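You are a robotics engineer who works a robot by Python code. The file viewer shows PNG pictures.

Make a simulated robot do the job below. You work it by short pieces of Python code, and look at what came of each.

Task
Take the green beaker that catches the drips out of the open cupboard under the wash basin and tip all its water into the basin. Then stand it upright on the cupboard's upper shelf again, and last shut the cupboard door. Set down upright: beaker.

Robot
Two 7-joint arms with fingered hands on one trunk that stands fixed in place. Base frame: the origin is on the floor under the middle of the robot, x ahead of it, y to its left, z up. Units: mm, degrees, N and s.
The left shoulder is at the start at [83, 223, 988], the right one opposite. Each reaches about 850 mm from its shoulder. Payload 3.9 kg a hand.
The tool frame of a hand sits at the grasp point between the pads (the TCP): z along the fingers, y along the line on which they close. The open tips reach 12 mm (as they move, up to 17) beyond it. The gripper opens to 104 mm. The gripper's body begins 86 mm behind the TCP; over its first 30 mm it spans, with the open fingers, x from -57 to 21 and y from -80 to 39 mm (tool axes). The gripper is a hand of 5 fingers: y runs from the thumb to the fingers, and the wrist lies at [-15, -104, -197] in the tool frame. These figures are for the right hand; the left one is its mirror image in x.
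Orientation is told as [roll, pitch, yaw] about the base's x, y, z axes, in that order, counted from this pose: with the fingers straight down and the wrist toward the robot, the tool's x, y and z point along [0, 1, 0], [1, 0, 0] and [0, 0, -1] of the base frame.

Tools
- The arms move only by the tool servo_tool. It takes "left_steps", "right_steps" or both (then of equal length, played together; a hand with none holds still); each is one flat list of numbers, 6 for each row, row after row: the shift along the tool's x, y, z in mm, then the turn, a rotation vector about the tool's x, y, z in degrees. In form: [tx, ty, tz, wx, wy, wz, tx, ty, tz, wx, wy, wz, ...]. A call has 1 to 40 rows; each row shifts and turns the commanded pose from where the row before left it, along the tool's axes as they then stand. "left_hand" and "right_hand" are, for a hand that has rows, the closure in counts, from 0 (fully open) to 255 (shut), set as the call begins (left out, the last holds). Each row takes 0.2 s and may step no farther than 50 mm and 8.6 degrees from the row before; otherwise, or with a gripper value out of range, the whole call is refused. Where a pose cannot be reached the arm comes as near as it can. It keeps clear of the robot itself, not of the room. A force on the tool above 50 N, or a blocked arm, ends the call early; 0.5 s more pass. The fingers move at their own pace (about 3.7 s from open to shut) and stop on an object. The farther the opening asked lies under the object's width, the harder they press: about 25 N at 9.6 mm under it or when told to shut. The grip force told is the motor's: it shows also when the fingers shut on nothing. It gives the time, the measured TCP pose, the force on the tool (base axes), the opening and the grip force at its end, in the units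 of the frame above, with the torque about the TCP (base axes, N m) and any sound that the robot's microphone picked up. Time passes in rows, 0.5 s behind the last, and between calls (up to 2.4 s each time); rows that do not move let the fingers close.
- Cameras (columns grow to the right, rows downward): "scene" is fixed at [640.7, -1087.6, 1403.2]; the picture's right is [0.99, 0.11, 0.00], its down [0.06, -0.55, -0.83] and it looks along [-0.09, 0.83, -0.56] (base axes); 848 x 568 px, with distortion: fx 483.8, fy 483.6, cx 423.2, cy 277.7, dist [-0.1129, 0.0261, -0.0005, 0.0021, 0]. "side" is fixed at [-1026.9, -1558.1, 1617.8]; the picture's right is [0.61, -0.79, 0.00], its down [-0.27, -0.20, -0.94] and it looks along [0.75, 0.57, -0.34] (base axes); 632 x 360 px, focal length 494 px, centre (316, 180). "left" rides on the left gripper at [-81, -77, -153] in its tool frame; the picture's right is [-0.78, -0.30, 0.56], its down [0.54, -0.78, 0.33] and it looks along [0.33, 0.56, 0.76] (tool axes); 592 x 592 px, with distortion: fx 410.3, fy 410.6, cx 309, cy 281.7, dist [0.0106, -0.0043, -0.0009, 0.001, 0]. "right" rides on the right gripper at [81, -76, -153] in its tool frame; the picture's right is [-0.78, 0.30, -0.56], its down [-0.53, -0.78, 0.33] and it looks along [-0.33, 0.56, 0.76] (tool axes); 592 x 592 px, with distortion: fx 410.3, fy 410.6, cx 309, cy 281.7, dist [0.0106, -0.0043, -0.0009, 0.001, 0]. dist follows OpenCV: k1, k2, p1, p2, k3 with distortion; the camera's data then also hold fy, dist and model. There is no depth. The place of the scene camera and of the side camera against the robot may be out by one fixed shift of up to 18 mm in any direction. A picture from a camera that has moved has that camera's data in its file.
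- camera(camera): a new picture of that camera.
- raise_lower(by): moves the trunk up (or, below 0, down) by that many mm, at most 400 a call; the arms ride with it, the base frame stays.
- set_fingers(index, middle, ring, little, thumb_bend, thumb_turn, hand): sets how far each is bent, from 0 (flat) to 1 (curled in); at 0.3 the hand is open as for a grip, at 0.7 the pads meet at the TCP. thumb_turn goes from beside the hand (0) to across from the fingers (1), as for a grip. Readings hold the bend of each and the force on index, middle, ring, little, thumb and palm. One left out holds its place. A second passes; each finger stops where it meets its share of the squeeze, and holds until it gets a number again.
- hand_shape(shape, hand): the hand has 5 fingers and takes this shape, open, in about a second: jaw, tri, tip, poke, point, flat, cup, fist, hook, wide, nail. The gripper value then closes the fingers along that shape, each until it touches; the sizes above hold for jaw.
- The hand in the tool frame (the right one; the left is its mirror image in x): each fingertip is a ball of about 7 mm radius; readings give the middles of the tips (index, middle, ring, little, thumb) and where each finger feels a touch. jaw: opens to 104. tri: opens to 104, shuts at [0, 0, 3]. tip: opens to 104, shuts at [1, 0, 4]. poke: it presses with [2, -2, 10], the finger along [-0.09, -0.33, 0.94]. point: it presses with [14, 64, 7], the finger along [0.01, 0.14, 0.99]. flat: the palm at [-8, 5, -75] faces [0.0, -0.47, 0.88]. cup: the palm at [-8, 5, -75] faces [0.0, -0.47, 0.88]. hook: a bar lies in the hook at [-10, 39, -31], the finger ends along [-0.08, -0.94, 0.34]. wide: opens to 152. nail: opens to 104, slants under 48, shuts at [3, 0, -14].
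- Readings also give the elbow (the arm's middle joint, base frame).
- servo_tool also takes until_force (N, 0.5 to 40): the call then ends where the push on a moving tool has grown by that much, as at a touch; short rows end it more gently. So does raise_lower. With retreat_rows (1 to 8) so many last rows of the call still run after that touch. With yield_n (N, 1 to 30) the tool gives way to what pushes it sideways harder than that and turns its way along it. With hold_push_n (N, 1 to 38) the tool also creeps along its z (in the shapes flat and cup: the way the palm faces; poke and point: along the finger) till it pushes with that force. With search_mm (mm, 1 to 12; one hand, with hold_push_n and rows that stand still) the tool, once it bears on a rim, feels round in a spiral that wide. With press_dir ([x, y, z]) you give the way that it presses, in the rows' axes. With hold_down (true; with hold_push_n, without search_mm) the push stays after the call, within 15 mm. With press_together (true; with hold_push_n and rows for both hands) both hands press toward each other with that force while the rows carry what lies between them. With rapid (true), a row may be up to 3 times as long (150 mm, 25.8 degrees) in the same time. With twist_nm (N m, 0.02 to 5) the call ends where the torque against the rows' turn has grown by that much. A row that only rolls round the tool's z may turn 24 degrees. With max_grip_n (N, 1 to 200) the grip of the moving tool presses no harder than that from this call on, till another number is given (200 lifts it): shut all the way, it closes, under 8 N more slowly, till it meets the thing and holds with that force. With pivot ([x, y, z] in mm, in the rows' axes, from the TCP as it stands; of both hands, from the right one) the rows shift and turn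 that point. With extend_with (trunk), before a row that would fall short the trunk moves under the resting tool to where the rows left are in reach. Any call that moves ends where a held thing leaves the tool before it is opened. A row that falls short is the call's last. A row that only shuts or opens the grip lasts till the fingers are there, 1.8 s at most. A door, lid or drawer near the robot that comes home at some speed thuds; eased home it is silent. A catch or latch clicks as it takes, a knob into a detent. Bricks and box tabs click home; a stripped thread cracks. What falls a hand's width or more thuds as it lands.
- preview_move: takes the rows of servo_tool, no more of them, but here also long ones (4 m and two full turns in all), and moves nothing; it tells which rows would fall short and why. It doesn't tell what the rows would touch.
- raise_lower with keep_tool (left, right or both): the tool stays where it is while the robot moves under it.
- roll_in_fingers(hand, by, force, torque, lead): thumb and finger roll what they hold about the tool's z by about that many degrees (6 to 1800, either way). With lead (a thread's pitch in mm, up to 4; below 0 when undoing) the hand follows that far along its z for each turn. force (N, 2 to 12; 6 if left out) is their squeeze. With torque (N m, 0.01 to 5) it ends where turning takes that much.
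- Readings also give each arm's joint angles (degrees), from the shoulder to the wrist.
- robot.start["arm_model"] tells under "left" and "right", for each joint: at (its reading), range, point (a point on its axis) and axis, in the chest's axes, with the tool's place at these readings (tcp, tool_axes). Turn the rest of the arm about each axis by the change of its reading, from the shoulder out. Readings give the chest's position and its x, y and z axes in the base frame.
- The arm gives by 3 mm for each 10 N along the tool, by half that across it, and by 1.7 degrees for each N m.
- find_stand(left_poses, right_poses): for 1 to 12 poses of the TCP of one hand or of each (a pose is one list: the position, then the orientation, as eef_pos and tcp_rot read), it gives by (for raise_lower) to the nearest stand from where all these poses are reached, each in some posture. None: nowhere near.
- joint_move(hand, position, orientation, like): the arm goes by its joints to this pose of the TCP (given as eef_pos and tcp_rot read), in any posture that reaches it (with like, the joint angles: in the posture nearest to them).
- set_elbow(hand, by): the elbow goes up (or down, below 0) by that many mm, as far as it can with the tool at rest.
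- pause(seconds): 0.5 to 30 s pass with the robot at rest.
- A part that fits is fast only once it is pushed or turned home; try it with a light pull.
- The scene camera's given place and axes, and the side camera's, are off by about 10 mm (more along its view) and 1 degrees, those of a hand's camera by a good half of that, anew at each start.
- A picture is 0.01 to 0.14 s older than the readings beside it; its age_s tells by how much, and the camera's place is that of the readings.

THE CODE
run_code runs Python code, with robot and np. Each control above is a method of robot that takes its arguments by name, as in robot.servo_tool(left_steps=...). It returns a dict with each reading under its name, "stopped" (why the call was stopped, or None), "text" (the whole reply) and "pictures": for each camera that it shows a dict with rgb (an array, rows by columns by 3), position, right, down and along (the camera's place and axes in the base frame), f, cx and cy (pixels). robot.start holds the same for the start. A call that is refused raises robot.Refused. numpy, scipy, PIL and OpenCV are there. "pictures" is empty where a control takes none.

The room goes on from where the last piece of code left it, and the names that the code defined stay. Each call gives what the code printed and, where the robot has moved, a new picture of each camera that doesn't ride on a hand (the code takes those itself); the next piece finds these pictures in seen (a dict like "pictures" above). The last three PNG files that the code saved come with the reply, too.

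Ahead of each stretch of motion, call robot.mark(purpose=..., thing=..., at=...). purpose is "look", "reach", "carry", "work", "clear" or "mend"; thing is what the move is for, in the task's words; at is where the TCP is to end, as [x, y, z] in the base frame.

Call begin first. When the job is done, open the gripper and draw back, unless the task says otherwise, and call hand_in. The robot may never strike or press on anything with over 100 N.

Request:
begin()

```text
The code runs in /workdir/runs/start0.
time_s: 0.0
left_eef_pos: [575.6, 56.8, 1128.2]
left_tcp_rot: [0.0, 0.1, 0.2]
left_force: [0.9, -0.2, 0.6]
left_torque: [-0.01, -0.01, 0.0]
left_gripper_width: 103.8
left_grip_force: 0.1
left_shape: jaw
left_bend: [0.3, 0.3, 0.3, 0.3, 0.3, 0.97]
left_finger forces: [0.0, 0.0, 0.0, 0.1, 0.0, 0.1]
left_fingertips: [[-5.9, 58.1, 3.1], [11.1, 59.2, 4.9], [28.2, 58.9, 0.9], [44.2, 56.9, -19.0], [0.1, -58.4, 2.4]]
left_joint angles: [125.1, 10.8, -52.1, 71.4, 60.7, -115.3, 48.4]
left_elbow: [382.8, 269.1, 1111.5]
right_eef_pos: [377.0, -360.8, 1176.4]
right_tcp_rot: [-0.1, 0.2, 0.1]
right_force: [-0.2, 0.7, -0.6]
right_torque: [-0.01, -0.01, 0.0]
right_gripper_width: 103.4
right_grip_force: 0.1
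right_shape: jaw
right_bend: [0.3, 0.3, 0.3, 0.3, 0.3, 0.97]
right_finger forces: [0.0, 0.0, 0.0, 0.0, 0.0, 0.0]
right_fingertips: [[5.8, 57.8, 2.7], [-10.9, 59.2, 4.3], [-27.9, 58.9, -0.5], [-42.8, 56.7, -18.9], [0.0, -58.1, 1.6]]
right_joint angles: [164.0, 64.3, -83.6, 94.9, 102.9, -115.3, 33.9]
right_elbow: [163.4, -512.0, 1127.4]
trunk travel left (down, up): [-121.0, 270.0]
chest position: [46.9, -2.7, 998.0]
chest axes: [[0.9663, 0.0004, -0.2573], [0.0, 1.0, 0.0016], [0.2573, -0.0015, 0.9663]]
at 0 s; pictures: scene, side
```

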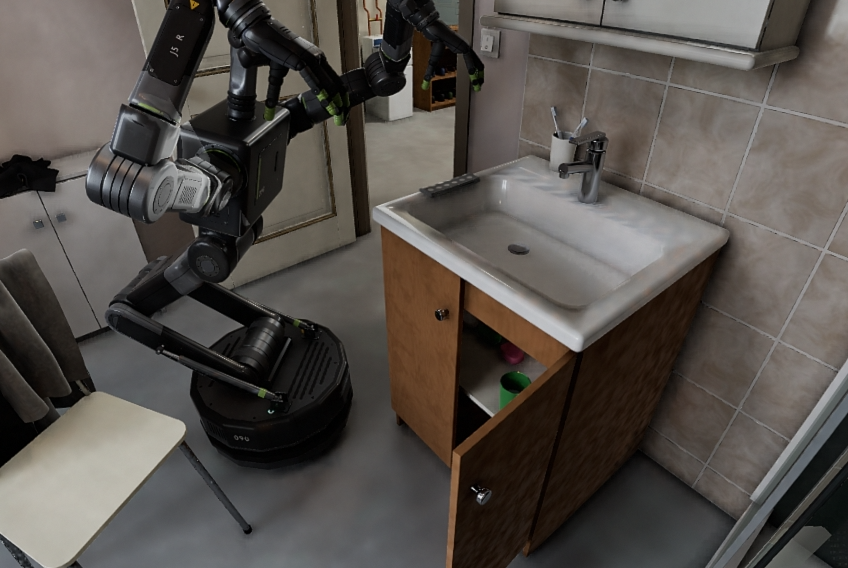

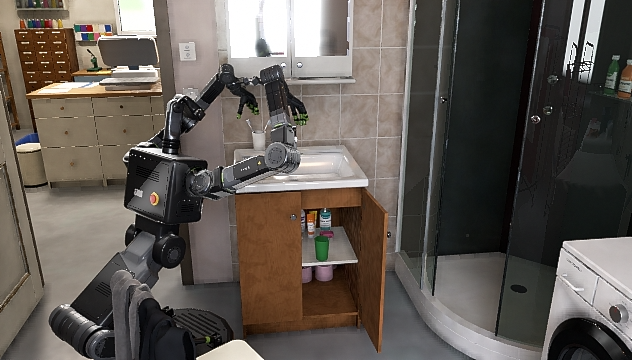

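```python
from PIL import Image
import cv2, json
s=robot.start
print({k:v for k,v in s.items() if k not in('pictures','text')})
for k,p in s['pictures'].items():
    print(k,{a:b for a,b in p.items() if a!='rgb'})
def crop(p,box,sc,name):
    im=Image.fromarray(p['rgb']).crop(box)
    im=im.resize((im.width*sc,im.height*sc),Image.LANCZOS); im.save(name)
P0=s['pictures']
crop(P0['scene'],(360,240,640,568),4,'a.png')
crop(P0['side'],(220,120,420,360),5,'b.png')
L0=robot.camera(camera='left')['pictures']['left'];R0=robot.camera(camera='right')['pictures']['right']
Image.fromarray(np.hstack([L0['rgb'],R0['rgb']])).save('c.png')
```

```text
{'stopped': None, 'time_s': 0.0, 'left_eef_pos': [575.6, 56.8, 1128.2], 'left_tcp_rot': [0.0, 0.1, 0.2], 'left_force': [0.9, -0.2, 0.6], 'left_torque': [-0.01, -0.01, 0.0], 'left_gripper_width': 103.8, 'left_grip_force': 0.1, 'left_shape': 'jaw', 'left_bend': [0.3, 0.3, 0.3, 0.3, 0.3, 0.97], 'left_finger forces': [0.0, 0.0, 0.0, 0.1, 0.0, 0.1], 'left_fingertips': [[-5.9, 58.1, 3.1], [11.1, 59.2, 4.9], [28.2, 58.9, 0.9], [44.2, 56.9, -19.0], [0.1, -58.4, 2.4]], 'left_joint angles': [125.1, 10.8, -52.1, 71.4, 60.7, -115.3, 48.4], 'left_elbow': [382.8, 269.1, 1111.5], 'right_eef_pos': [377.0, -360.8, 1176.4], 'right_tcp_rot': [-0.1, 0.2, 0.1], 'right_force': [-0.2, 0.7, -0.6], 'right_torque': [-0.01, -0.01, 0.0], 'right_gripper_width': 103.4, 'right_grip_force': 0.1, 'right_shape': 'jaw', 'right_bend': [0.3, 0.3, 0.3, 0.3, 0.3, 0.97], 'right_finger forces': [0.0, 0.0, 0.0, 0.0, 0.0, 0.0], 'right_fingertips': [[5.8, 57.8, 2.7], [-10.9, 59.2, 4.3], [-27.9, 58.9, -0.5], [-42.8, 56.7, -18.9], [0.0, -58.1, 1.6]], 'right_joint angles': [164.0, 64.3, -83.6, 94.9, 102.9, -115.3, 33.9], 'right_elbow': [163.4, -512.0, 1127.4], 'trunk travel left (down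, up)': [-121.0, 270.0], 'chest position': [46.9, -2.7, 998.0], 'chest axes': [[0.9663, 0.0004, -0.2573], [0.0, 1.0, 0.0016], [0.2573, -0.0015, 0.9663]], 'arm_model': {'left': {'at': [125.07, 10.81, -52.06, 71.43, 60.73, -115.32, 48.36], 'range': [[-66.0, 170.0], [-23.0, 147.0], [-147.0, 147.0], [2.0, 144.0], [-164.0, 164.0], [-115.0, 115.0], [-172.0, 172.0]], 'point': [[37.8, 155.1, 0.0], [37.8, 224.6, -0.1], [116.7, 243.1, 55.5], [296.1, 270.7, 197.0], [316.2, 214.0, 275.5], [323.2, 75.6, 427.3], [366.4, 75.5, 393.4]], 'axis': [[-0.0004, -1.0, 0.0015], [-0.5764, 0.0015, 0.8172], [-0.8028, -0.1881, -0.5659], [0.5485, -0.605, -0.5771], [-0.0341, 0.6735, -0.7384], [-0.4606, -0.6663, -0.5864], [-0.7872, 0.0013, 0.6168]], 'slides': [False, False, False, False, False, False, False], 'tcp': [474.9, 60.2, 263.6], 'tool_axes': [[-0.0004, 1.0, -0.0027], [0.9663, 0.0011, 0.2575], [0.2575, -0.0025, -0.9663]]}, 'right': {'at': [164.04, 64.32, -83.56, 94.91, 102.85, -115.3, 33.94], 'range': [[-66.0, 170.0], [-23.0, 147.0], [-147.0, 147.0], [2.0, 144.0], [-164.0, 164.0], [-115.0, 115.0], [-172.0, 172.0]], 'point': [[37.7, -152.0, 0.5], [37.7, -221.5, 0.6], [49.2, -310.0, 41.7], [79.0, -507.9, 155.4], [93.8, -476.0, 247.8], [119.7, -371.7, 423.1], [163.0, -371.8, 389.1]], 'axis': [[-0.0004, -1.0, 0.0015], [0.9621, -0.0008, -0.2728], [0.1179, -0.9006, 0.4183], [-0.9836, -0.048, 0.1739], [0.126, 0.5074, 0.8525], [0.3447, -0.8282, 0.442], [0.7872, -0.0015, -0.6167]], 'slides': [False, False, False, False, False, False, False], 'tcp': [271.4, -357.1, 259.3], 'tool_axes': [[-0.0004, 1.0, -0.0031], [0.9663, 0.0012, 0.2575], [0.2575, -0.0028, -0.9663]]}}}
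scene {'position': array([  640.7, -1087.6,  1403.2]), 'right': array([0.9943, 0.1066, 0.    ]), 'down': array([ 0.0594, -0.5543, -0.8302]), 'along': array([-0.0885,  0.8255, -0.5574]), 'f': 483.8, 'cx': 423.2, 'cy': 277.7, 'fy': 483.6, 'dist': array([-0.1129,  0.0261, -0.0005,  0.0021,  0.    ]), 'model': 'radial', 'age_s': 0.098}
right {'position': array([ 301.9, -280.6, 1327.9]), 'right': array([ 0.2987, -0.7745,  0.5576]), 'down': array([-0.7769, -0.5367, -0.3292]), 'along': array([ 0.5542, -0.3348, -0.7621]), 'f': 410.3, 'cx': 309.0, 'cy': 281.7, 'fy': 410.6, 'dist': array([ 0.0106, -0.0043, -0.0009,  0.001 ,  0.    ]), 'model': 'radial', 'age_s': 0.031}
left {'position': array([ 499.8,  -23.2, 1282.9]), 'right': array([-0.2963, -0.7757, -0.5573]), 'down': array([-0.7778,  0.5346, -0.3306]), 'along': array([ 0.5543,  0.3355, -0.7617]), 'f': 410.3, 'cx': 309.0, 'cy': 281.7, 'fy': 410.6, 'dist': array([ 0.0106, -0.0043, -0.0009,  0.001 ,  0.    ]), 'model': 'radial', 'age_s': 0.029}
side {'position': array([-1026.9, -1558.1,  1617.8]), 'right': array([ 0.6073, -0.7944,  0.    ]), 'down': array([-0.2678, -0.2047, -0.9415]), 'along': array([ 0.7479,  0.5718, -0.3371]), 'f': 494.5, 'cx': 316.0, 'cy': 180.0, 'age_s': 0.053}
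at 0 s; pictures: a.png, b.png, c.png
```

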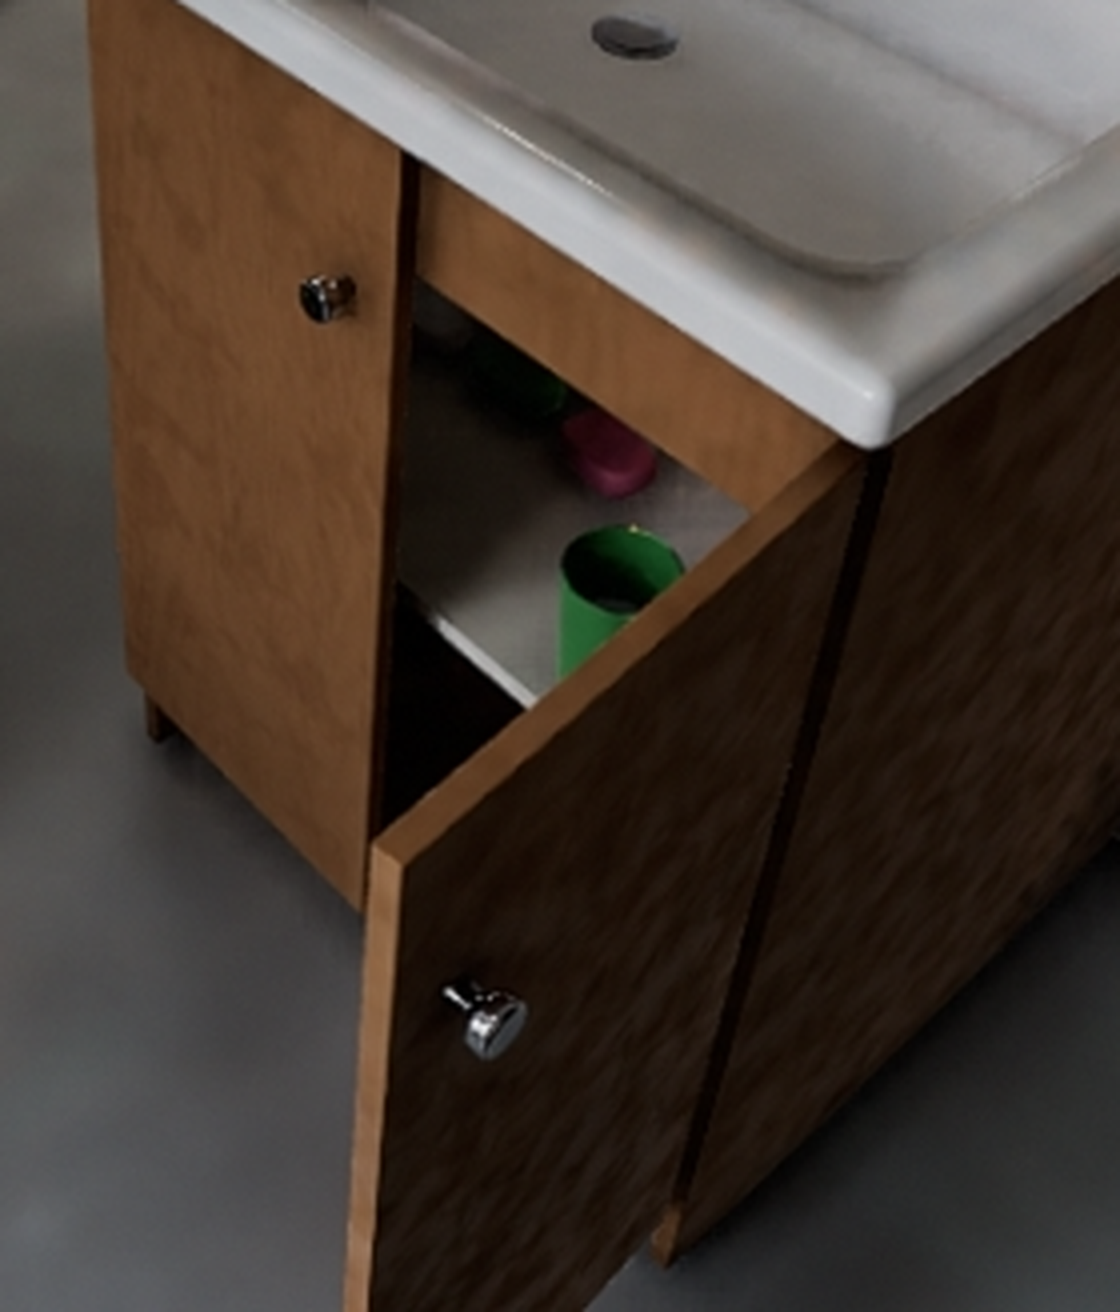

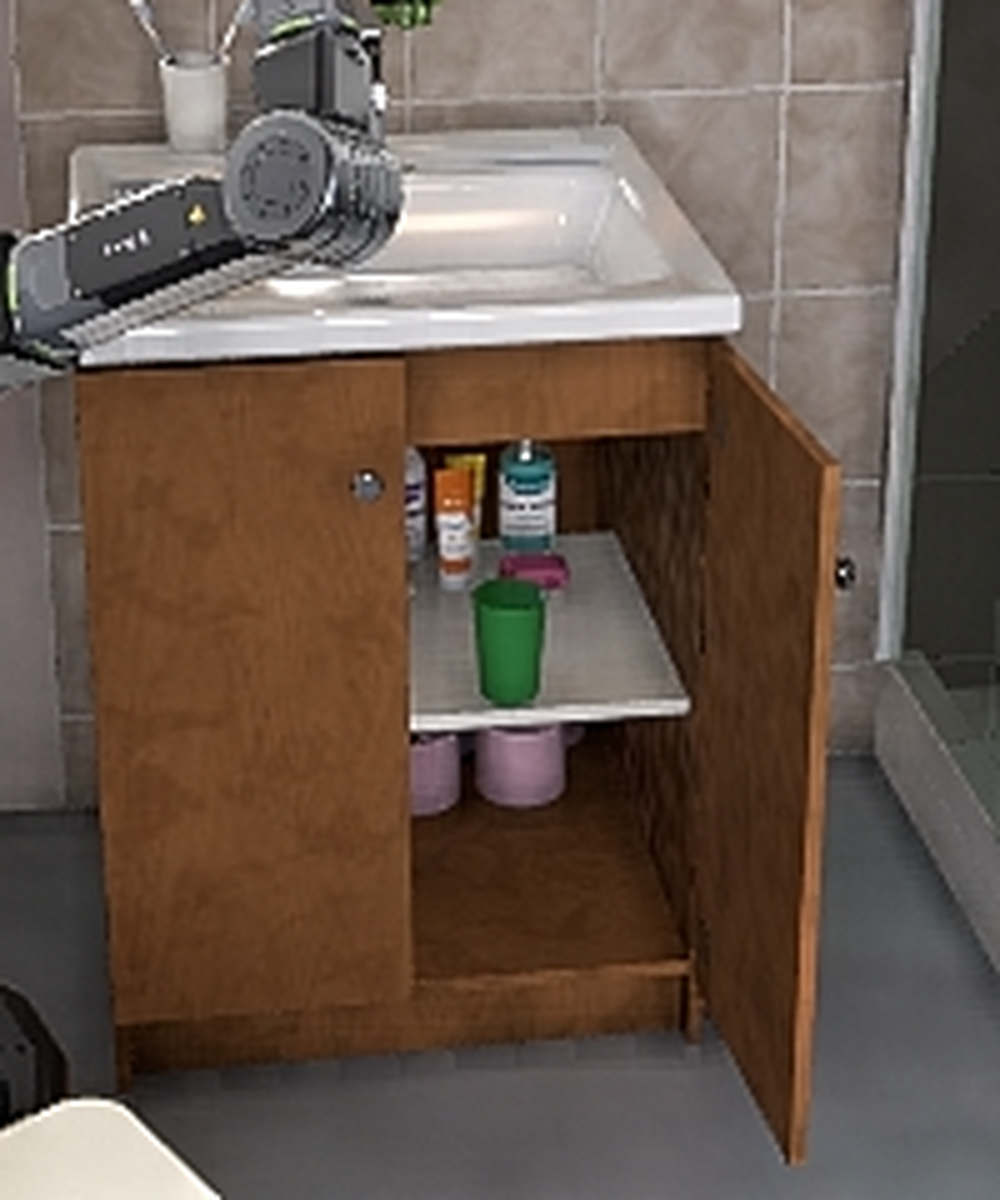

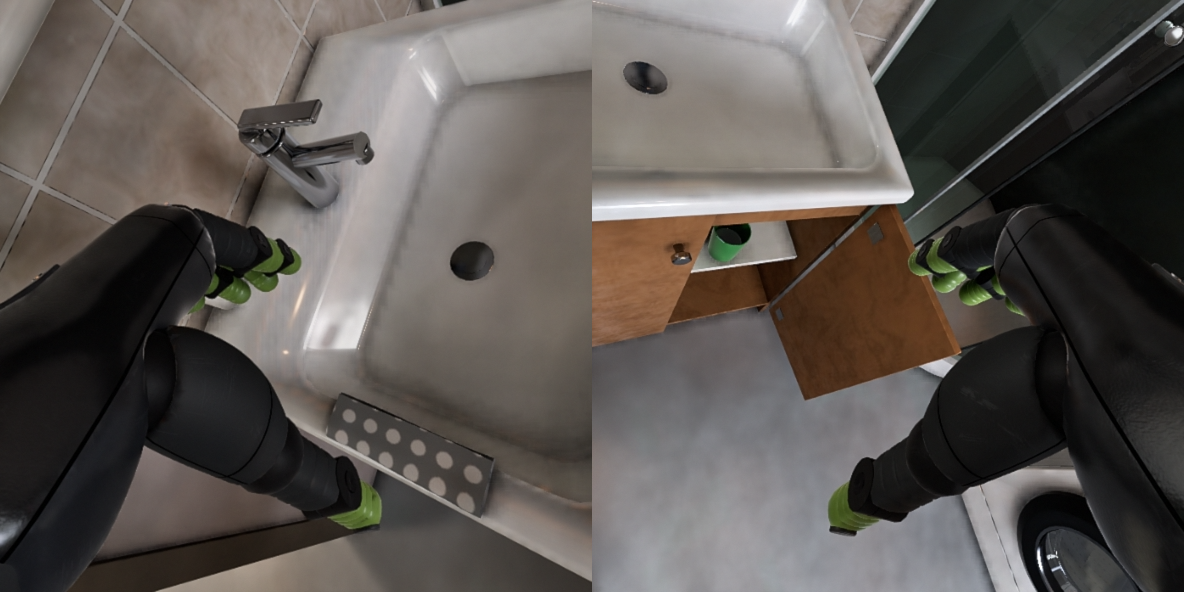

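```python
from scipy.spatial.transform import Rotation as Rot
np.set_printoptions(precision=1,suppress=True,linewidth=150)
def Kd(p):
    K=np.array([[p['f'],0,p['cx']],[0,p.get('fy',p['f']),p['cy']],[0,0,1.]])
    return K,np.array(p.get('dist',np.zeros(5)),float)
def Rc(p): return np.array([p['right'],p['down'],p['along']],float)
def ray(p,uv):
    K,d=Kd(p)
    x=cv2.undistortPoints(np.array([[uv]],float),K,d)[0,0]
    v=Rc(p).T@np.array([x[0],x[1],1]); return np.array(p['position'],float),v/np.linalg.norm(v)
def proj(p,X):
    K,d=Kd(p); X=np.atleast_2d(X).astype(float)
    Y=(X-p['position'])@Rc(p).T
    return cv2.projectPoints(Y,np.zeros(3),np.zeros(3),K,d)[0][:,0]
def tri(*obs):
    A=np.zeros((3,3));b=np.zeros(3)
    rs=[ray(p,uv) for p,uv in obs]
    for o,v in rs:
        M=np.eye(3)-np.outer(v,v);A+=M;b+=M@o
    X=np.linalg.solve(A,b)
    return X,[round(float(np.linalg.norm(np.cross(X-o,v))),1) for o,v in rs]
def onz(p,uv,z):
    o,v=ray(p,uv);return o+v*(z-o[2])/v[2]
def gcrop(p,box,sc,name,gamma=1.0,step=10,pts=None):
    a=(255*(p['rgb']/255.)**gamma).astype(np.uint8)
    im=Image.fromarray(a).crop(box)
    im=np.array(im.resize((im.width*sc,im.height*sc),Image.BICUBIC))
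    for u in range((box[0]//step+1)*step,box[2],step):
        x=int((u-box[0]+.5)*sc);cv2.line(im,(x,0),(x,8),(255,255,0),1);cv2.putText(im,str(u),(x-12,20),0,.35,(255,255,0),1)
    for v in range((box[1]//step+1)*step,box[3],step):
        y=int((v-box[1]+.5)*sc);cv2.line(im,(0,y),(8,y),(255,255,0),1);cv2.putText(im,str(v),(10,y+4),0,.35,(255,255,0),1)
    if pts is not None:
        for u,v in proj(p,pts):
            if abs(u)<5000 and abs(v)<5000: cv2.circle(im,(int((u-box[0]+.5)*sc),int((v-box[1]+.5)*sc)),2,(0,255,255),-1)
    Image.fromarray(im).save(name)
gcrop(R0,(60,160,400,420),4,'a.png',.7,20)
gcrop(P0['scene'],(350,110,750,420),3,'b.png',.8,20)
S=P0['scene'];D=P0['side']
cS=lambda x,y:(360+x/4-.5,240+y/4-.5)
cD=lambda x,y:(220+x/5-.5,120+y/5-.5)
print('door top outer tip',tri((S,cS(405,866)),(D,cD(838,465))))
print('door top inner tip',tri((S,cS(372,845)),(D,cD(823,465)),(R0,(361,355))))
print('knob left',tri((S,cS(317,302)),(D,cD(367,486)),(R0,(90,258))))
print('knob right',tri((S,cS(497,1025)),(D,cD(847,573))))
print('beaker top',tri((S,cS(622,570)),(D,cD(509,592)),(R0,(140,231))))
print('basin FR corner top',tri((S,cS(880,385)),(D,cD(738,297)),(R0,(320,188))))
print('basin FL corner',tri((S,(374,210)),(D,cD(75,335))))
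print('drain',tri((S,cS(634,38)),(L0,(472,260)),(R0,(53,77))))
print('left door lower right',tri((S,cS(362,913)),(D,cD(412,1000)),(R0,(72,331))))
print('door lower inner tip',tri((D,cD(790,1163)),(R0,(214,399))))
print('shelf right front',tri((D,cD(690,702)),(R0,(204,255))))
```

```text
door top outer tip (array([ 648.7, -649.7,  799.2]), [2.0, 2.0])
door top inner tip (array([ 628. , -648.3,  804.2]), [8.4, 3.8, 9.1])
knob left (array([ 574. , -205.7,  694.1]), [12.3, 7.0, 9.3])
knob right (array([ 691.2, -639.9,  681.8]), [0.9, 0.9])
beaker top (array([ 764.5, -228.2,  514.5]), [16.3, 5.8, 14.0])
basin FR corner top (array([ 832. , -439.7,  854.9]), [12.0, 5.5, 9.4])
basin FL corner (array([398.6,  -4.1, 855.1]), [11.7, 11.7])
drain (array([755.5, -26.9, 776.4]), [16.3, 5.8, 14.5])
left door lower right (array([ 617.7, -217.9,  114.8]), [14.8, 8.0, 12.0])
door lower inner tip (array([ 620.8, -655.6,  121.9]), [4.0, 4.0])
shelf right front (array([ 853.1, -385.8,  402.5]), [2.2, 2.2])
at 0 s; pictures: a.png, b.png
```

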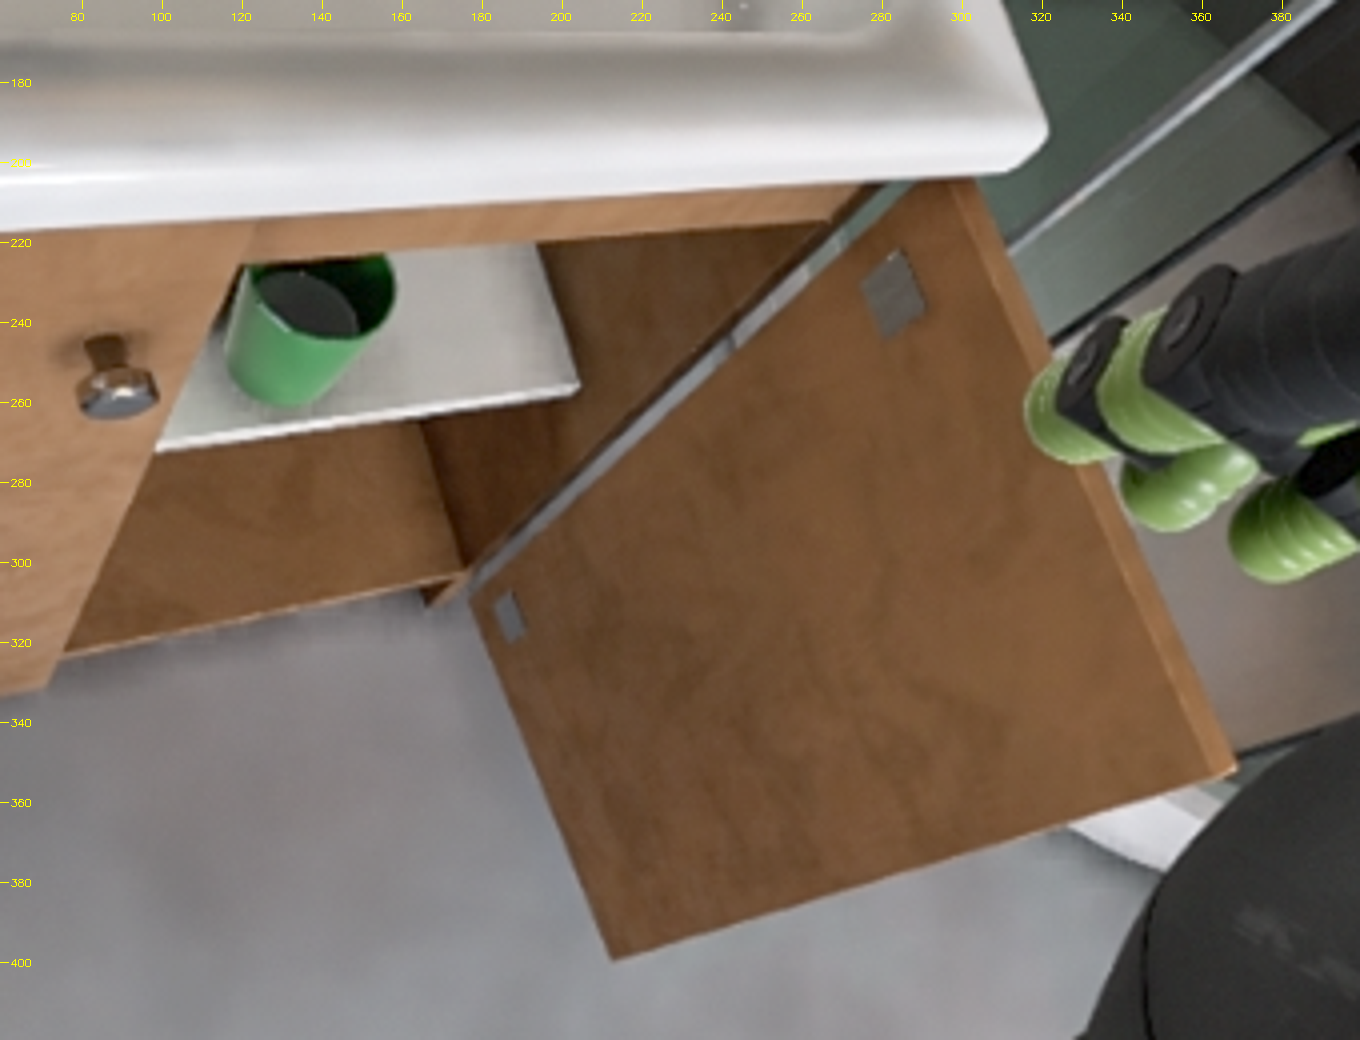

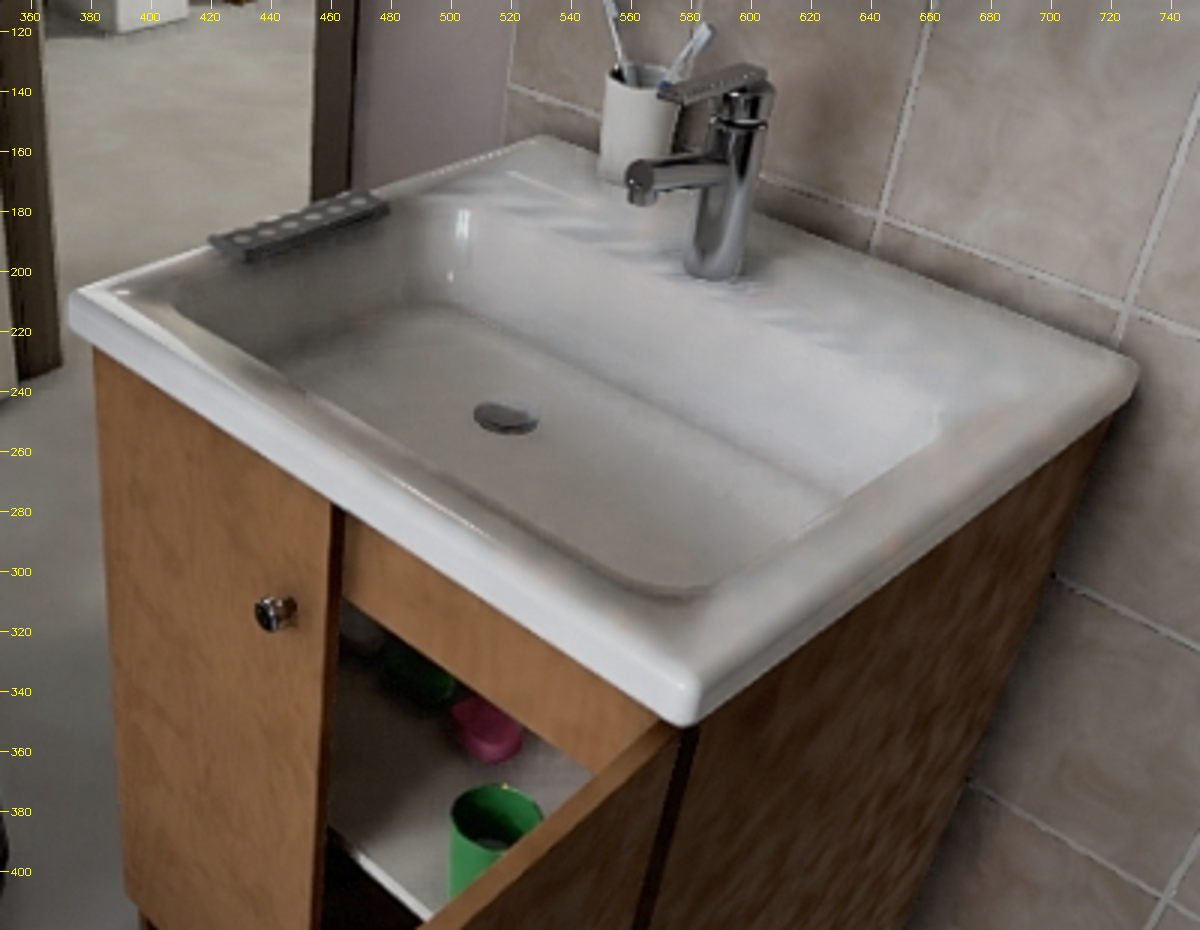

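```python
B0=np.array([[0,1,0],[1,0,0],[0,0,-1.]]).T
def rpy2R(r): return Rot.from_euler('xyz',r,degrees=True).as_matrix()@B0
def R2rpy(R): return Rot.from_matrix(R@B0.T).as_euler('xyz',degrees=True)
def pose(r,h): return np.array(r[h+'_eef_pos'],float),rpy2R(r[h+'_tcp_rot'])
tips={}
for h in('left','right'):
    p,R=pose(s,h);tips[h]=p+np.array(s[h+'_fingertips'])@R.T
allt=np.vstack([tips['left'],tips['right']])
print(proj(S,allt),proj(D,allt))
gcrop(S,(250,40,500,140),6,'a.png',.6,10,allt)
gcrop(D,(225,85,325,135),12,'b.png',.6,10,allt)
gcrop(D,(285,170,400,300),9,'c.png',.8,10)
```

```text
[[473.1 103.5]
 [473.7 102.5]
 [473.7  99. ]
 [473.4  88.9]
 [423.  101.1]
 [342.9 133.1]
 [341.2 137.4]
 [337.9 137.7]
 [332.8 128.6]
 [271.6 132.2]] [[258.7 114.1]
 [256.2 114. ]
 [253.5 112.7]
 [250.6 108.2]
 [240.  118.1]
 [298.5 123.8]
 [302.1 124.7]
 [305.5 124.1]
 [308.1 120.1]
 [280.1 129.3]]
at 0 s; pictures: a.png, b.png, c.png
```

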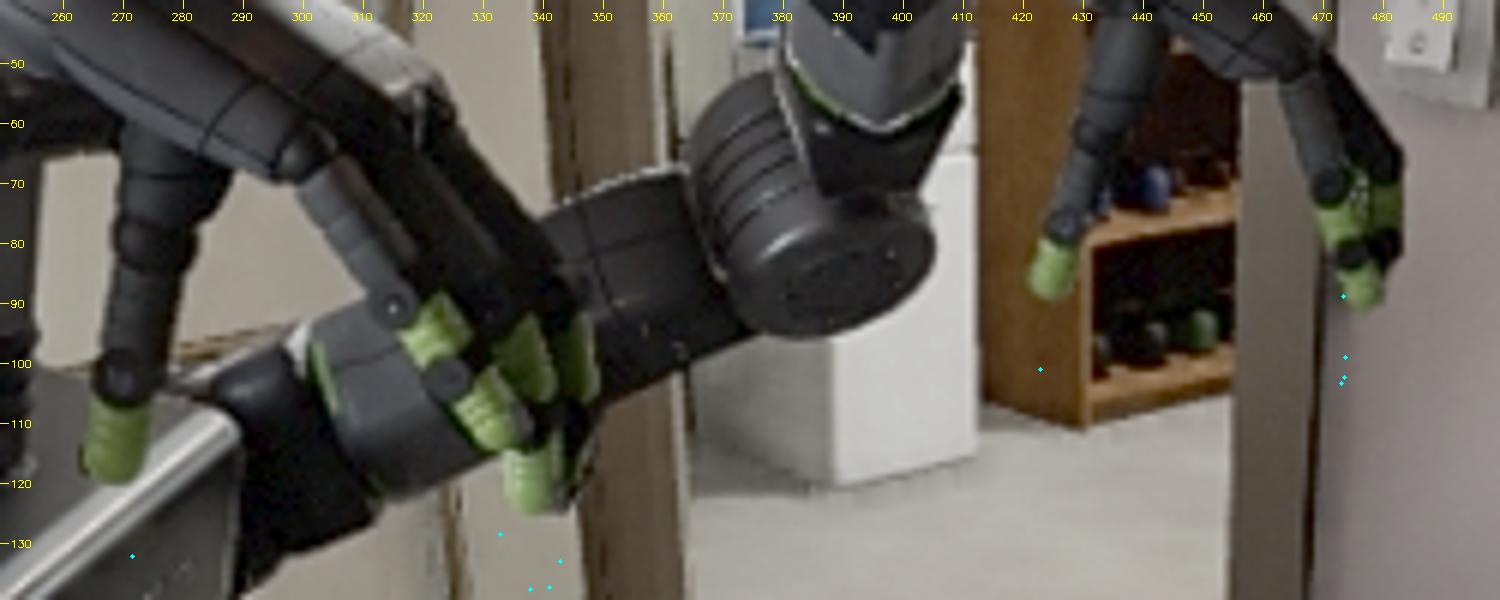

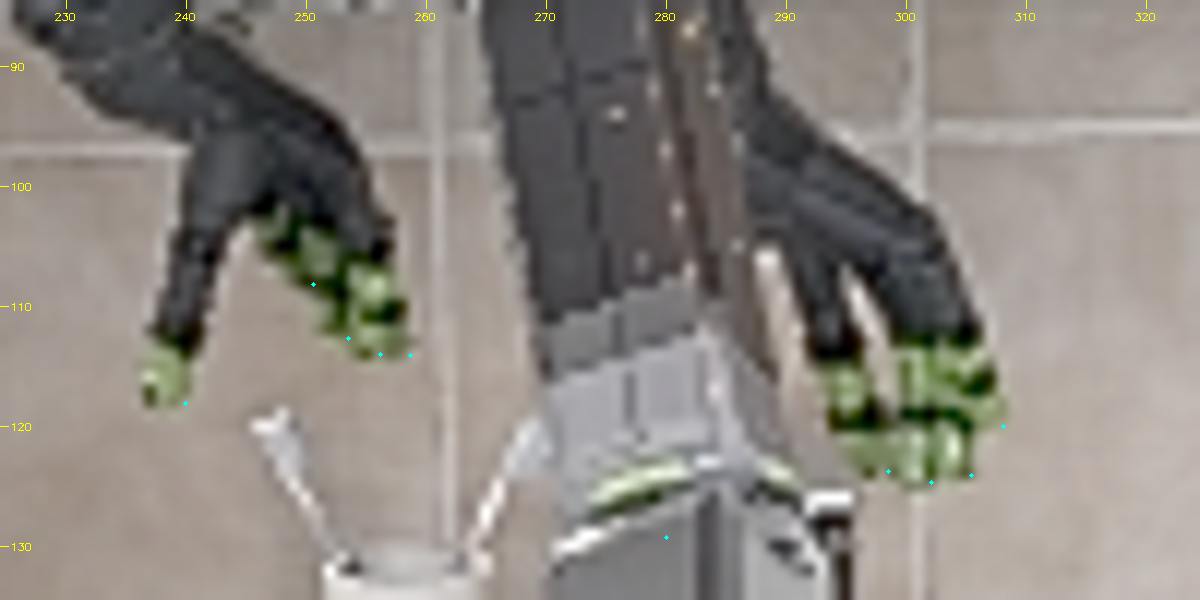

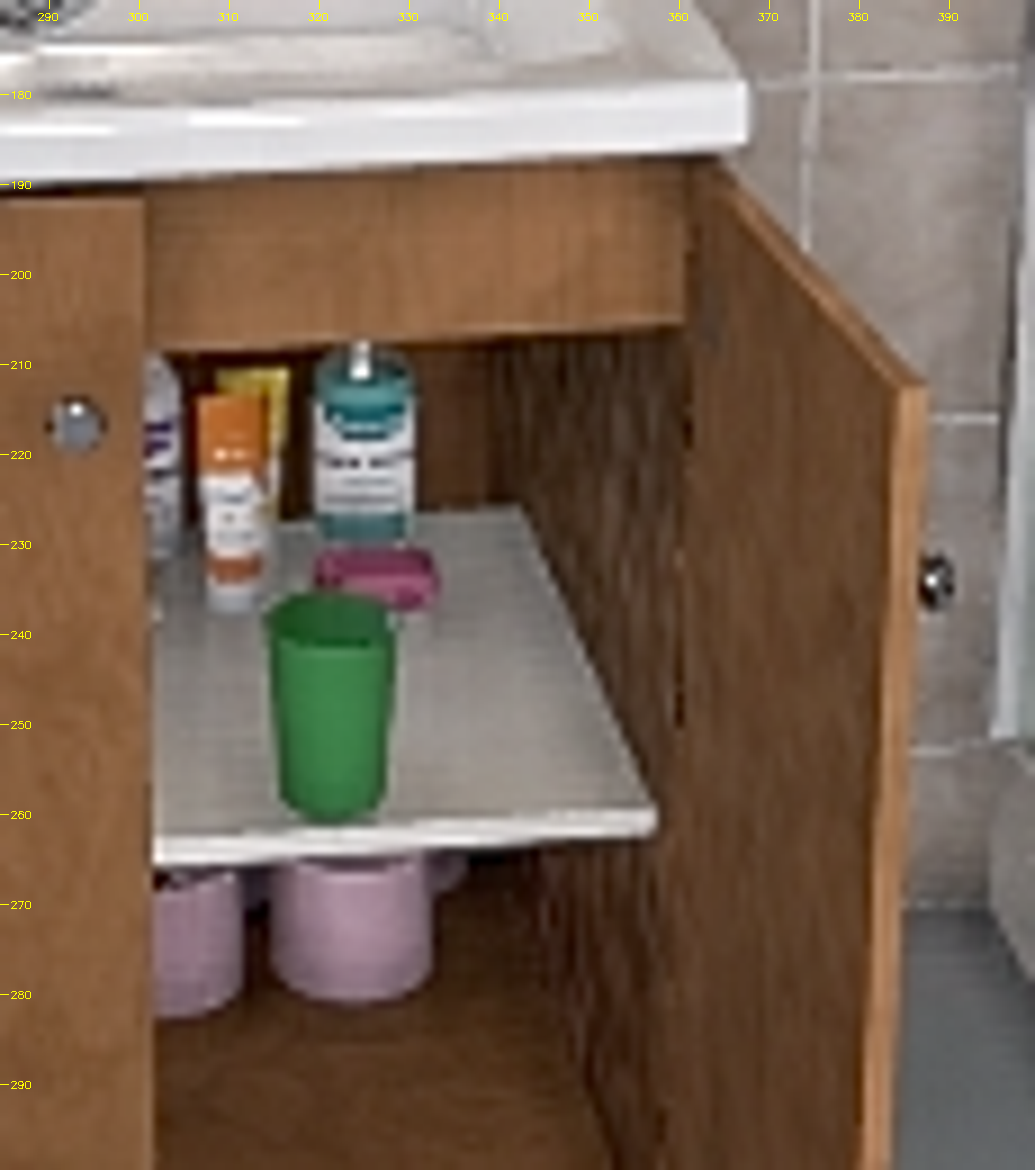

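```python
from scipy.optimize import least_squares
gcrop(R0,(220,200,460,560),3,'a.png',.7,20,tips['right'])
gcrop(L0,(160,200,400,560),3,'b.png',.7,20,tips['left'])
print(proj(R0,tips['right']),proj(L0,tips['left']))
cR=lambda x,y:(60+x/4-.5,160+y/4-.5)
cD9=lambda x,y:(285+x/9-.5,170+y/9-.5)
cS6=lambda x,y:(250+x/6-.5,40+y/6-.5)
cD12=lambda x,y:(225+x/12-.5,85+y/12-.5)
cS3=lambda x,y:(350+x/3-.5,110+y/3-.5)
def adj(p,d):
    q=dict(p);R=Rc(p)
    q['position']=np.array(p['position'])+R.T@d[:3]
    R2=Rot.from_rotvec(d[3:],degrees=True).as_matrix()@R
    q['right'],q['down'],q['along']=R2;return q
init=dict(x0=615,y0=-215,yaw=-45,w=298,zb=110,zt=810,z1=780,z2=780,z3=400,z4=750,su=280,sv=50,sz=405,su1=30,su2=100,su3=50,su4=0,
 kx=-40,kv=-28,kz=690,bu=120,bv=95,bz=515,du=0,dv=230,dz=770,tu=330,tv=-290,ou=348,ov=-288,rz=720,ru1=0,ru2=0,ru3=30,ru4=150,fu=0,fv=290,fz=940)
keys=list(init)
def C2B(m,P):
    c,s_=np.cos(np.radians(m['yaw'])),np.sin(np.radians(m['yaw']))
    P=np.asarray(P,float)
    return P@np.array([[c,s_,0],[-s_,c,0],[0,0,1]])+np.array([m['x0'],m['y0'],0])
def obs(m):
    w=m['w'];o=[]
    def A(P,*l):
        for c,uv in l:o.append((c,C2B(m,P),uv,1.))
    A((0,0,m['zb']),('S',cS(362,913)),('D',cD(412,1000)),('R',cR(47,687)))
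    A((-w,0,m['zb']),('S',cS(127,675)),('D',cD(115,1025)))
    A((0,0,m['zt']),('D',cD9(144,199)))
    A((-w,0,m['zt']),('D',cD(77,374)))
    A((0,0,m['z1']),('S',cS(402,150)));A((-w,0,m['z2']),('S',cS(90,5)))
    A((0,0,m['z3']),('R',cR(155,448)));A((0,0,m['z4']),('R',cR(256,222)))
    A((m['su'],m['sv'],m['sz']),('D',cD9(657,806)),('R',cR(580,383)))
    A((m['su1'],m['sv'],m['sz']),('S',cS(440,617)));A((m['su2'],m['sv'],m['sz']),('S',cS(535,697)))
    A((m['su3'],m['sv'],m['sz']),('R',cR(160,441)));A((m['su4'],m['sv'],m['sz']),('D',cD9(156,840)))
    A((m['kx'],m['kv'],m['kz']),('S',cS(313,304)),('D',cD9(77,425)),('R',cR(118,400)))
    A((m['bu'],m['bv'],m['bz']),('S',cS(622,570)),('D',cD9(330,620)),('R',cR(321,280)))
    A((m['du'],m['dv'],m['dz']),('S',cS(634,38)),('L',(472,260)),('R',(53,77)))
    A((m['tu'],m['tv'],m['zt']),('S',cS(372,845)),('D',cD9(897,390)),('R',cR(1211,776)))
    A((m['tu'],m['tv'],m['zb']),('D',cD(789,1163)),('R',cR(612,961)))
    A((m['ou'],m['ov'],m['zt']),('S',cS(405,866)),('D',cD9(928,387)),('R',cR(1238,769)))
    A((m['su'],19,m['rz']),('D',cD9(683,324)),('R',cR(830,220)))
    A((m['ru1'],19,m['rz']),('D',cD9(150,352)));A((m['ru2'],19,m['rz']),('S',cS(420,275)));A((m['ru3'],19,m['rz']),('R',cR(245,263)));A((m['ru4'],19,m['rz']),('S',cS(745,510)))
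    A((w,19,0),('S',cS(668,1270)),('D',cD(700,1042)))
    A((-w,19,0),('S',cS(150,737)),('D',cD(118,1092)))
    A((m['fu'],m['fv'],m['fz']),('S',cS3(642,200)),('L',(367,156)))
    for c,X,uv in [('S',tips['left'][4],cS6(1051,281)),('S',tips['right'][4],cS6(113,455)),('S',tips['right'][3],cS6(497,426)),('S',tips['left'][0],cS6(1361,292)),
      ('D',tips['left'][4],cD12(162,388)),('D',tips['right'][0],cD12(865,455)),('D',tips['right'][3],cD12(982,410))]:
        o.append((c,X,uv,1.))
    return o
cams=dict(S=S,D=D,R=R0,L=L0)
sig=dict(S=[12,12,16,1,1,1],D=[12,12,16,1,1,1],R=[4,4,6,.5,.5,.5],L=[4,4,6,.5,.5,.5])
def unpack(x):
    m=dict(zip(keys,x));d={c:x[len(keys)+6*i:len(keys)+6*i+6] for i,c in enumerate('SDRL')};return m,d
def res(x):
    m,d=unpack(x);cc={c:adj(cams[c],d[c[0]]) for c in cams}
    r=[(proj(cc[c],X)[0]-uv)*w/.7 for c,X,uv,w in obs(m)]
    return np.concatenate(r+[d[c]/sig[c] for c in d])
sol=least_squares(res,np.r_[list(init.values()),np.zeros(24)],loss='soft_l1',diff_step=None)
m,dc=unpack(sol.x);print({k:round(v,1) for k,v in m.items()});print(dc);print(res(sol.x))
print('beaker',C2B(m,(m['bu'],m['bv'],m['bz'])))
```

```text
[[330.1 257.9]
 [352.3 274.1]
 [380.7 288.2]
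 [424.5 295.3]
 [260.8 497.5]] [[291.6 258.8]
 [269.6 275.6]
 [242.5 290.2]
 [196.2 297.2]
 [362.8 495.4]]
{'x0': np.float64(620.1), 'y0': np.float64(-217.8), 'yaw': np.float64(-45.4), 'w': np.float64(302.3), 'zb': np.float64(98.0), 'zt': np.float64(796.5), 'z1': np.float64(796.2), 'z2': np.float64(748.9), 'z3': np.float64(547.9), 'z4': np.float64(772.9), 'su': np.float64(291.3), 'sv': np.float64(59.7), 'sz': np.float64(387.7), 'su1': np.float64(-2.8), 'su2': np.float64(86.6), 'su3': np.float64(39.6), 'su4': np.float64(7.6), 'kx': np.float64(-38.4), 'kv': np.float64(-25.5), 'kz': np.float64(680.7), 'bu': np.float64(110.5), 'bv': np.float64(97.7), 'bz': np.float64(499.6), 'du': np.float64(-38.7), 'dv': np.float64(232.5), 'dz': np.float64(759.8), 'tu': np.float64(315.7), 'tv': np.float64(-298.4), 'ou': np.float64(330.6), 'ov': np.float64(-297.5), 'rz': np.float64(700.1), 'ru1': np.float64(4.2), 'ru2': np.float64(-1.0), 'ru3': np.float64(14.4), 'ru4': np.float64(236.8), 'fu': np.float64(1.3), 'fv': np.float64(315.1), 'fz': np.float64(943.9)}
{'S': array([-4.5,  9.9, 27.9,  0.7,  0.1, -0.3]), 'D': array([-2.9,  2.9, -4.7,  0.1, -0.3, -0.3]), 'R': array([ 1.2, -1.5,  2. , -0.3,  0.4, -0.1]), 'L': array([ 0.2, -0.7, -3.8, -0.1, -0.2,  0. ])}
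[ 0.6  1.3  0.6 -0.4 -0.  -0.2  0.4 -0.6 -0.2 -0.5 -0.1 -0.8 -1.2  0.2 -0.2 -0.  -1.9  0.1  0.1  0.   0.5  0.2 -0.1  0.2  0.3  0.4  0.2 -0.2 -0.1
  0.1 -0.  -0.4  0.   0.2  0.9 -0.5  0.   0.1 -0.1  0.6 -0.2  0.3 -0.1 -0.3 -0.  -0.2  0.5 -0.2  0.2  0.1 -0.1  0.   0.7 -0.8 -0.3  0.2  0.9  0.6
  0.2  0.3 -0.3  0.3 -0.4  1.1 -0.3  0.3 -0.7 -0.9  0.7 -0.2 -0.5 -0.2  0.   0.1 -0.5  0.8 -0.  -0.6  0.2 -0.3 -1.2 -0.3 -0.3  0.2  0.3 -0.3  0.4
  0.2 -0.3  0.3 -0.1 -0.1  0.1 -0.   0.3  0.1 -0.4 -0.4 -0.   0.4  0.1  0.2  0.3 -0.1 -0.  -0.1 -0.4  0.8  1.7  0.7  0.1 -0.3 -0.2  0.2 -0.3  0.1
 -0.3 -0.3  0.3 -0.4  0.3 -0.5  0.7 -0.2  0.  -0.2 -0.6 -0.2 -0.3  0. ]
beaker [ 767.2 -227.8  499.6]
at 0 s; pictures: a.png, b.png
```

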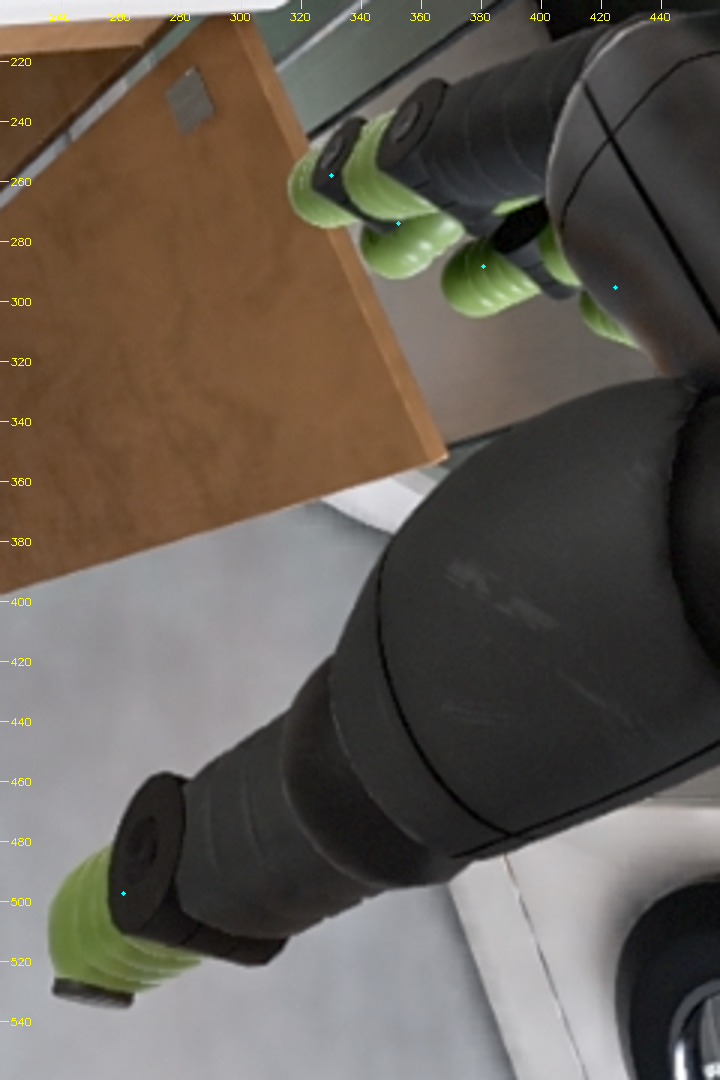

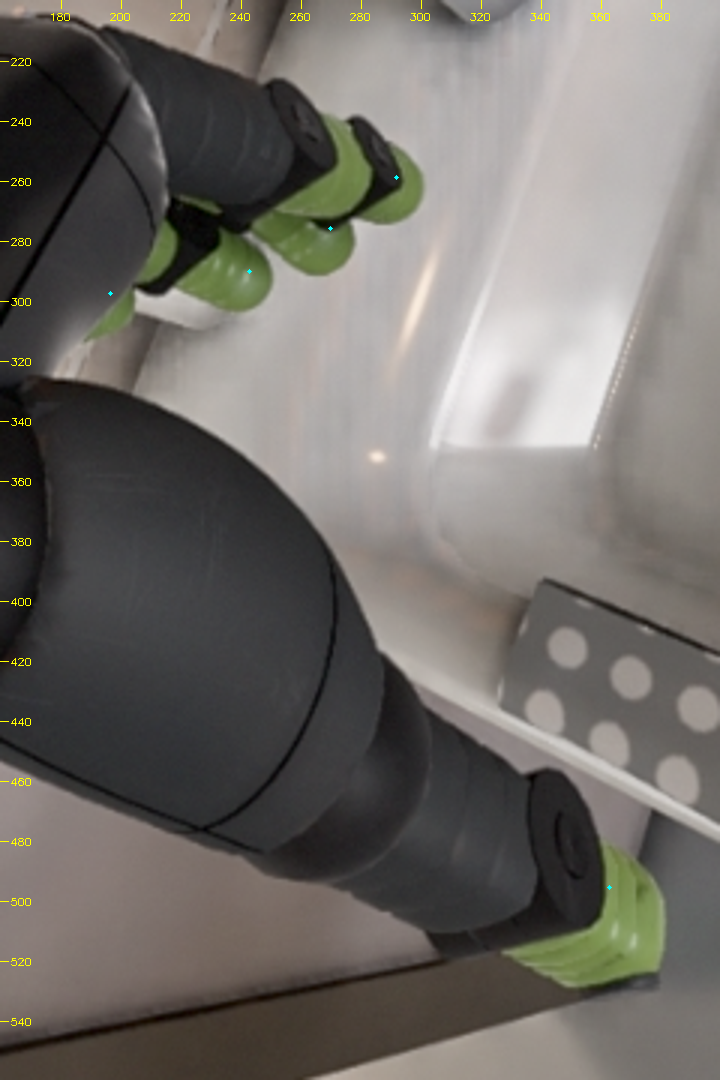

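```python
def Rside(yaw,pitch):
    # tool z horizontal at heading yaw, pitched down; tool x up
    y,p=np.radians([yaw,pitch])
    z=np.array([np.cos(y)*np.cos(p),np.sin(y)*np.cos(p),-np.sin(p)])
    x=np.array([np.cos(y)*np.sin(p),np.sin(y)*np.sin(p),np.cos(p)])
    return np.array([x,np.cross(z,x),z]).T
for yaw in(45,60):
  for pit in(0,10,20,30):
    R=Rside(yaw,pit)
    r=robot.find_stand(right_poses=[[767,-228,465]+list(map(float,R2rpy(R)))])
    print(yaw,pit,R2rpy(R),r['text'])
p0,Rr0=pose(s,'right')
def rel(p,R,p2,R2): return list(R.T@(p2-p))+list(Rot.from_matrix(R.T@R2).as_rotvec(degrees=True))
r=robot.preview_move(right_steps=[float(a) for a in rel(p0,Rr0,np.array([767,-228,465]),Rside(55,15))]);print(r)
```

```text
45 0 [ 90.   0. -45.] by: -100.0
45 10 [ 80.   0. -45.] by: -100.0
45 20 [ 70.   0. -45.] by: -100.0
45 30 [ 60.   0. -45.] by: -100.0
60 0 [ 90.   0. -30.] by: None
60 10 [ 80.   0. -30.] by: -100.0
60 20 [ 70.   0. -30.] by: -100.0
60 30 [ 60.   0. -30.] by: -100.0
{'stopped': None, 'text': 'right hand would fall short: row 1 (row 1: the arm is stretched; short by 63.0 mm and 7.0 degrees; the last pose is in reach with the trunk moved by -100.0 mm; with extend_with the robot looks for a place from which the rows are in reach)\nright fingertips at the last pose, as now bent (base frame): [[818.0, -256.0, 472.0], [817.0, -259.0, 455.0], [813.0, -266.0, 440.0], [798.0, -283.0, 430.0], [721.0, -191.0, 466.0]]', 'right hand would fall short': 'row 1 (row 1: the arm is stretched; short by 63.0 mm and 7.0 degrees; the last pose is in reach with the trunk moved by -100.0 mm; with extend_with the robot looks for a place from which the rows are in reach)', 'right fingertips at the last pose, as now bent (base frame)': [[818.0, -256.0, 472.0], [817.0, -259.0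, 455.0], [813.0, -266.0, 440.0], [798.0, -283.0, 430.0], [721.0, -191.0, 466.0]], 'pictures': {}}
at 0 s; pictures: scene, side
```

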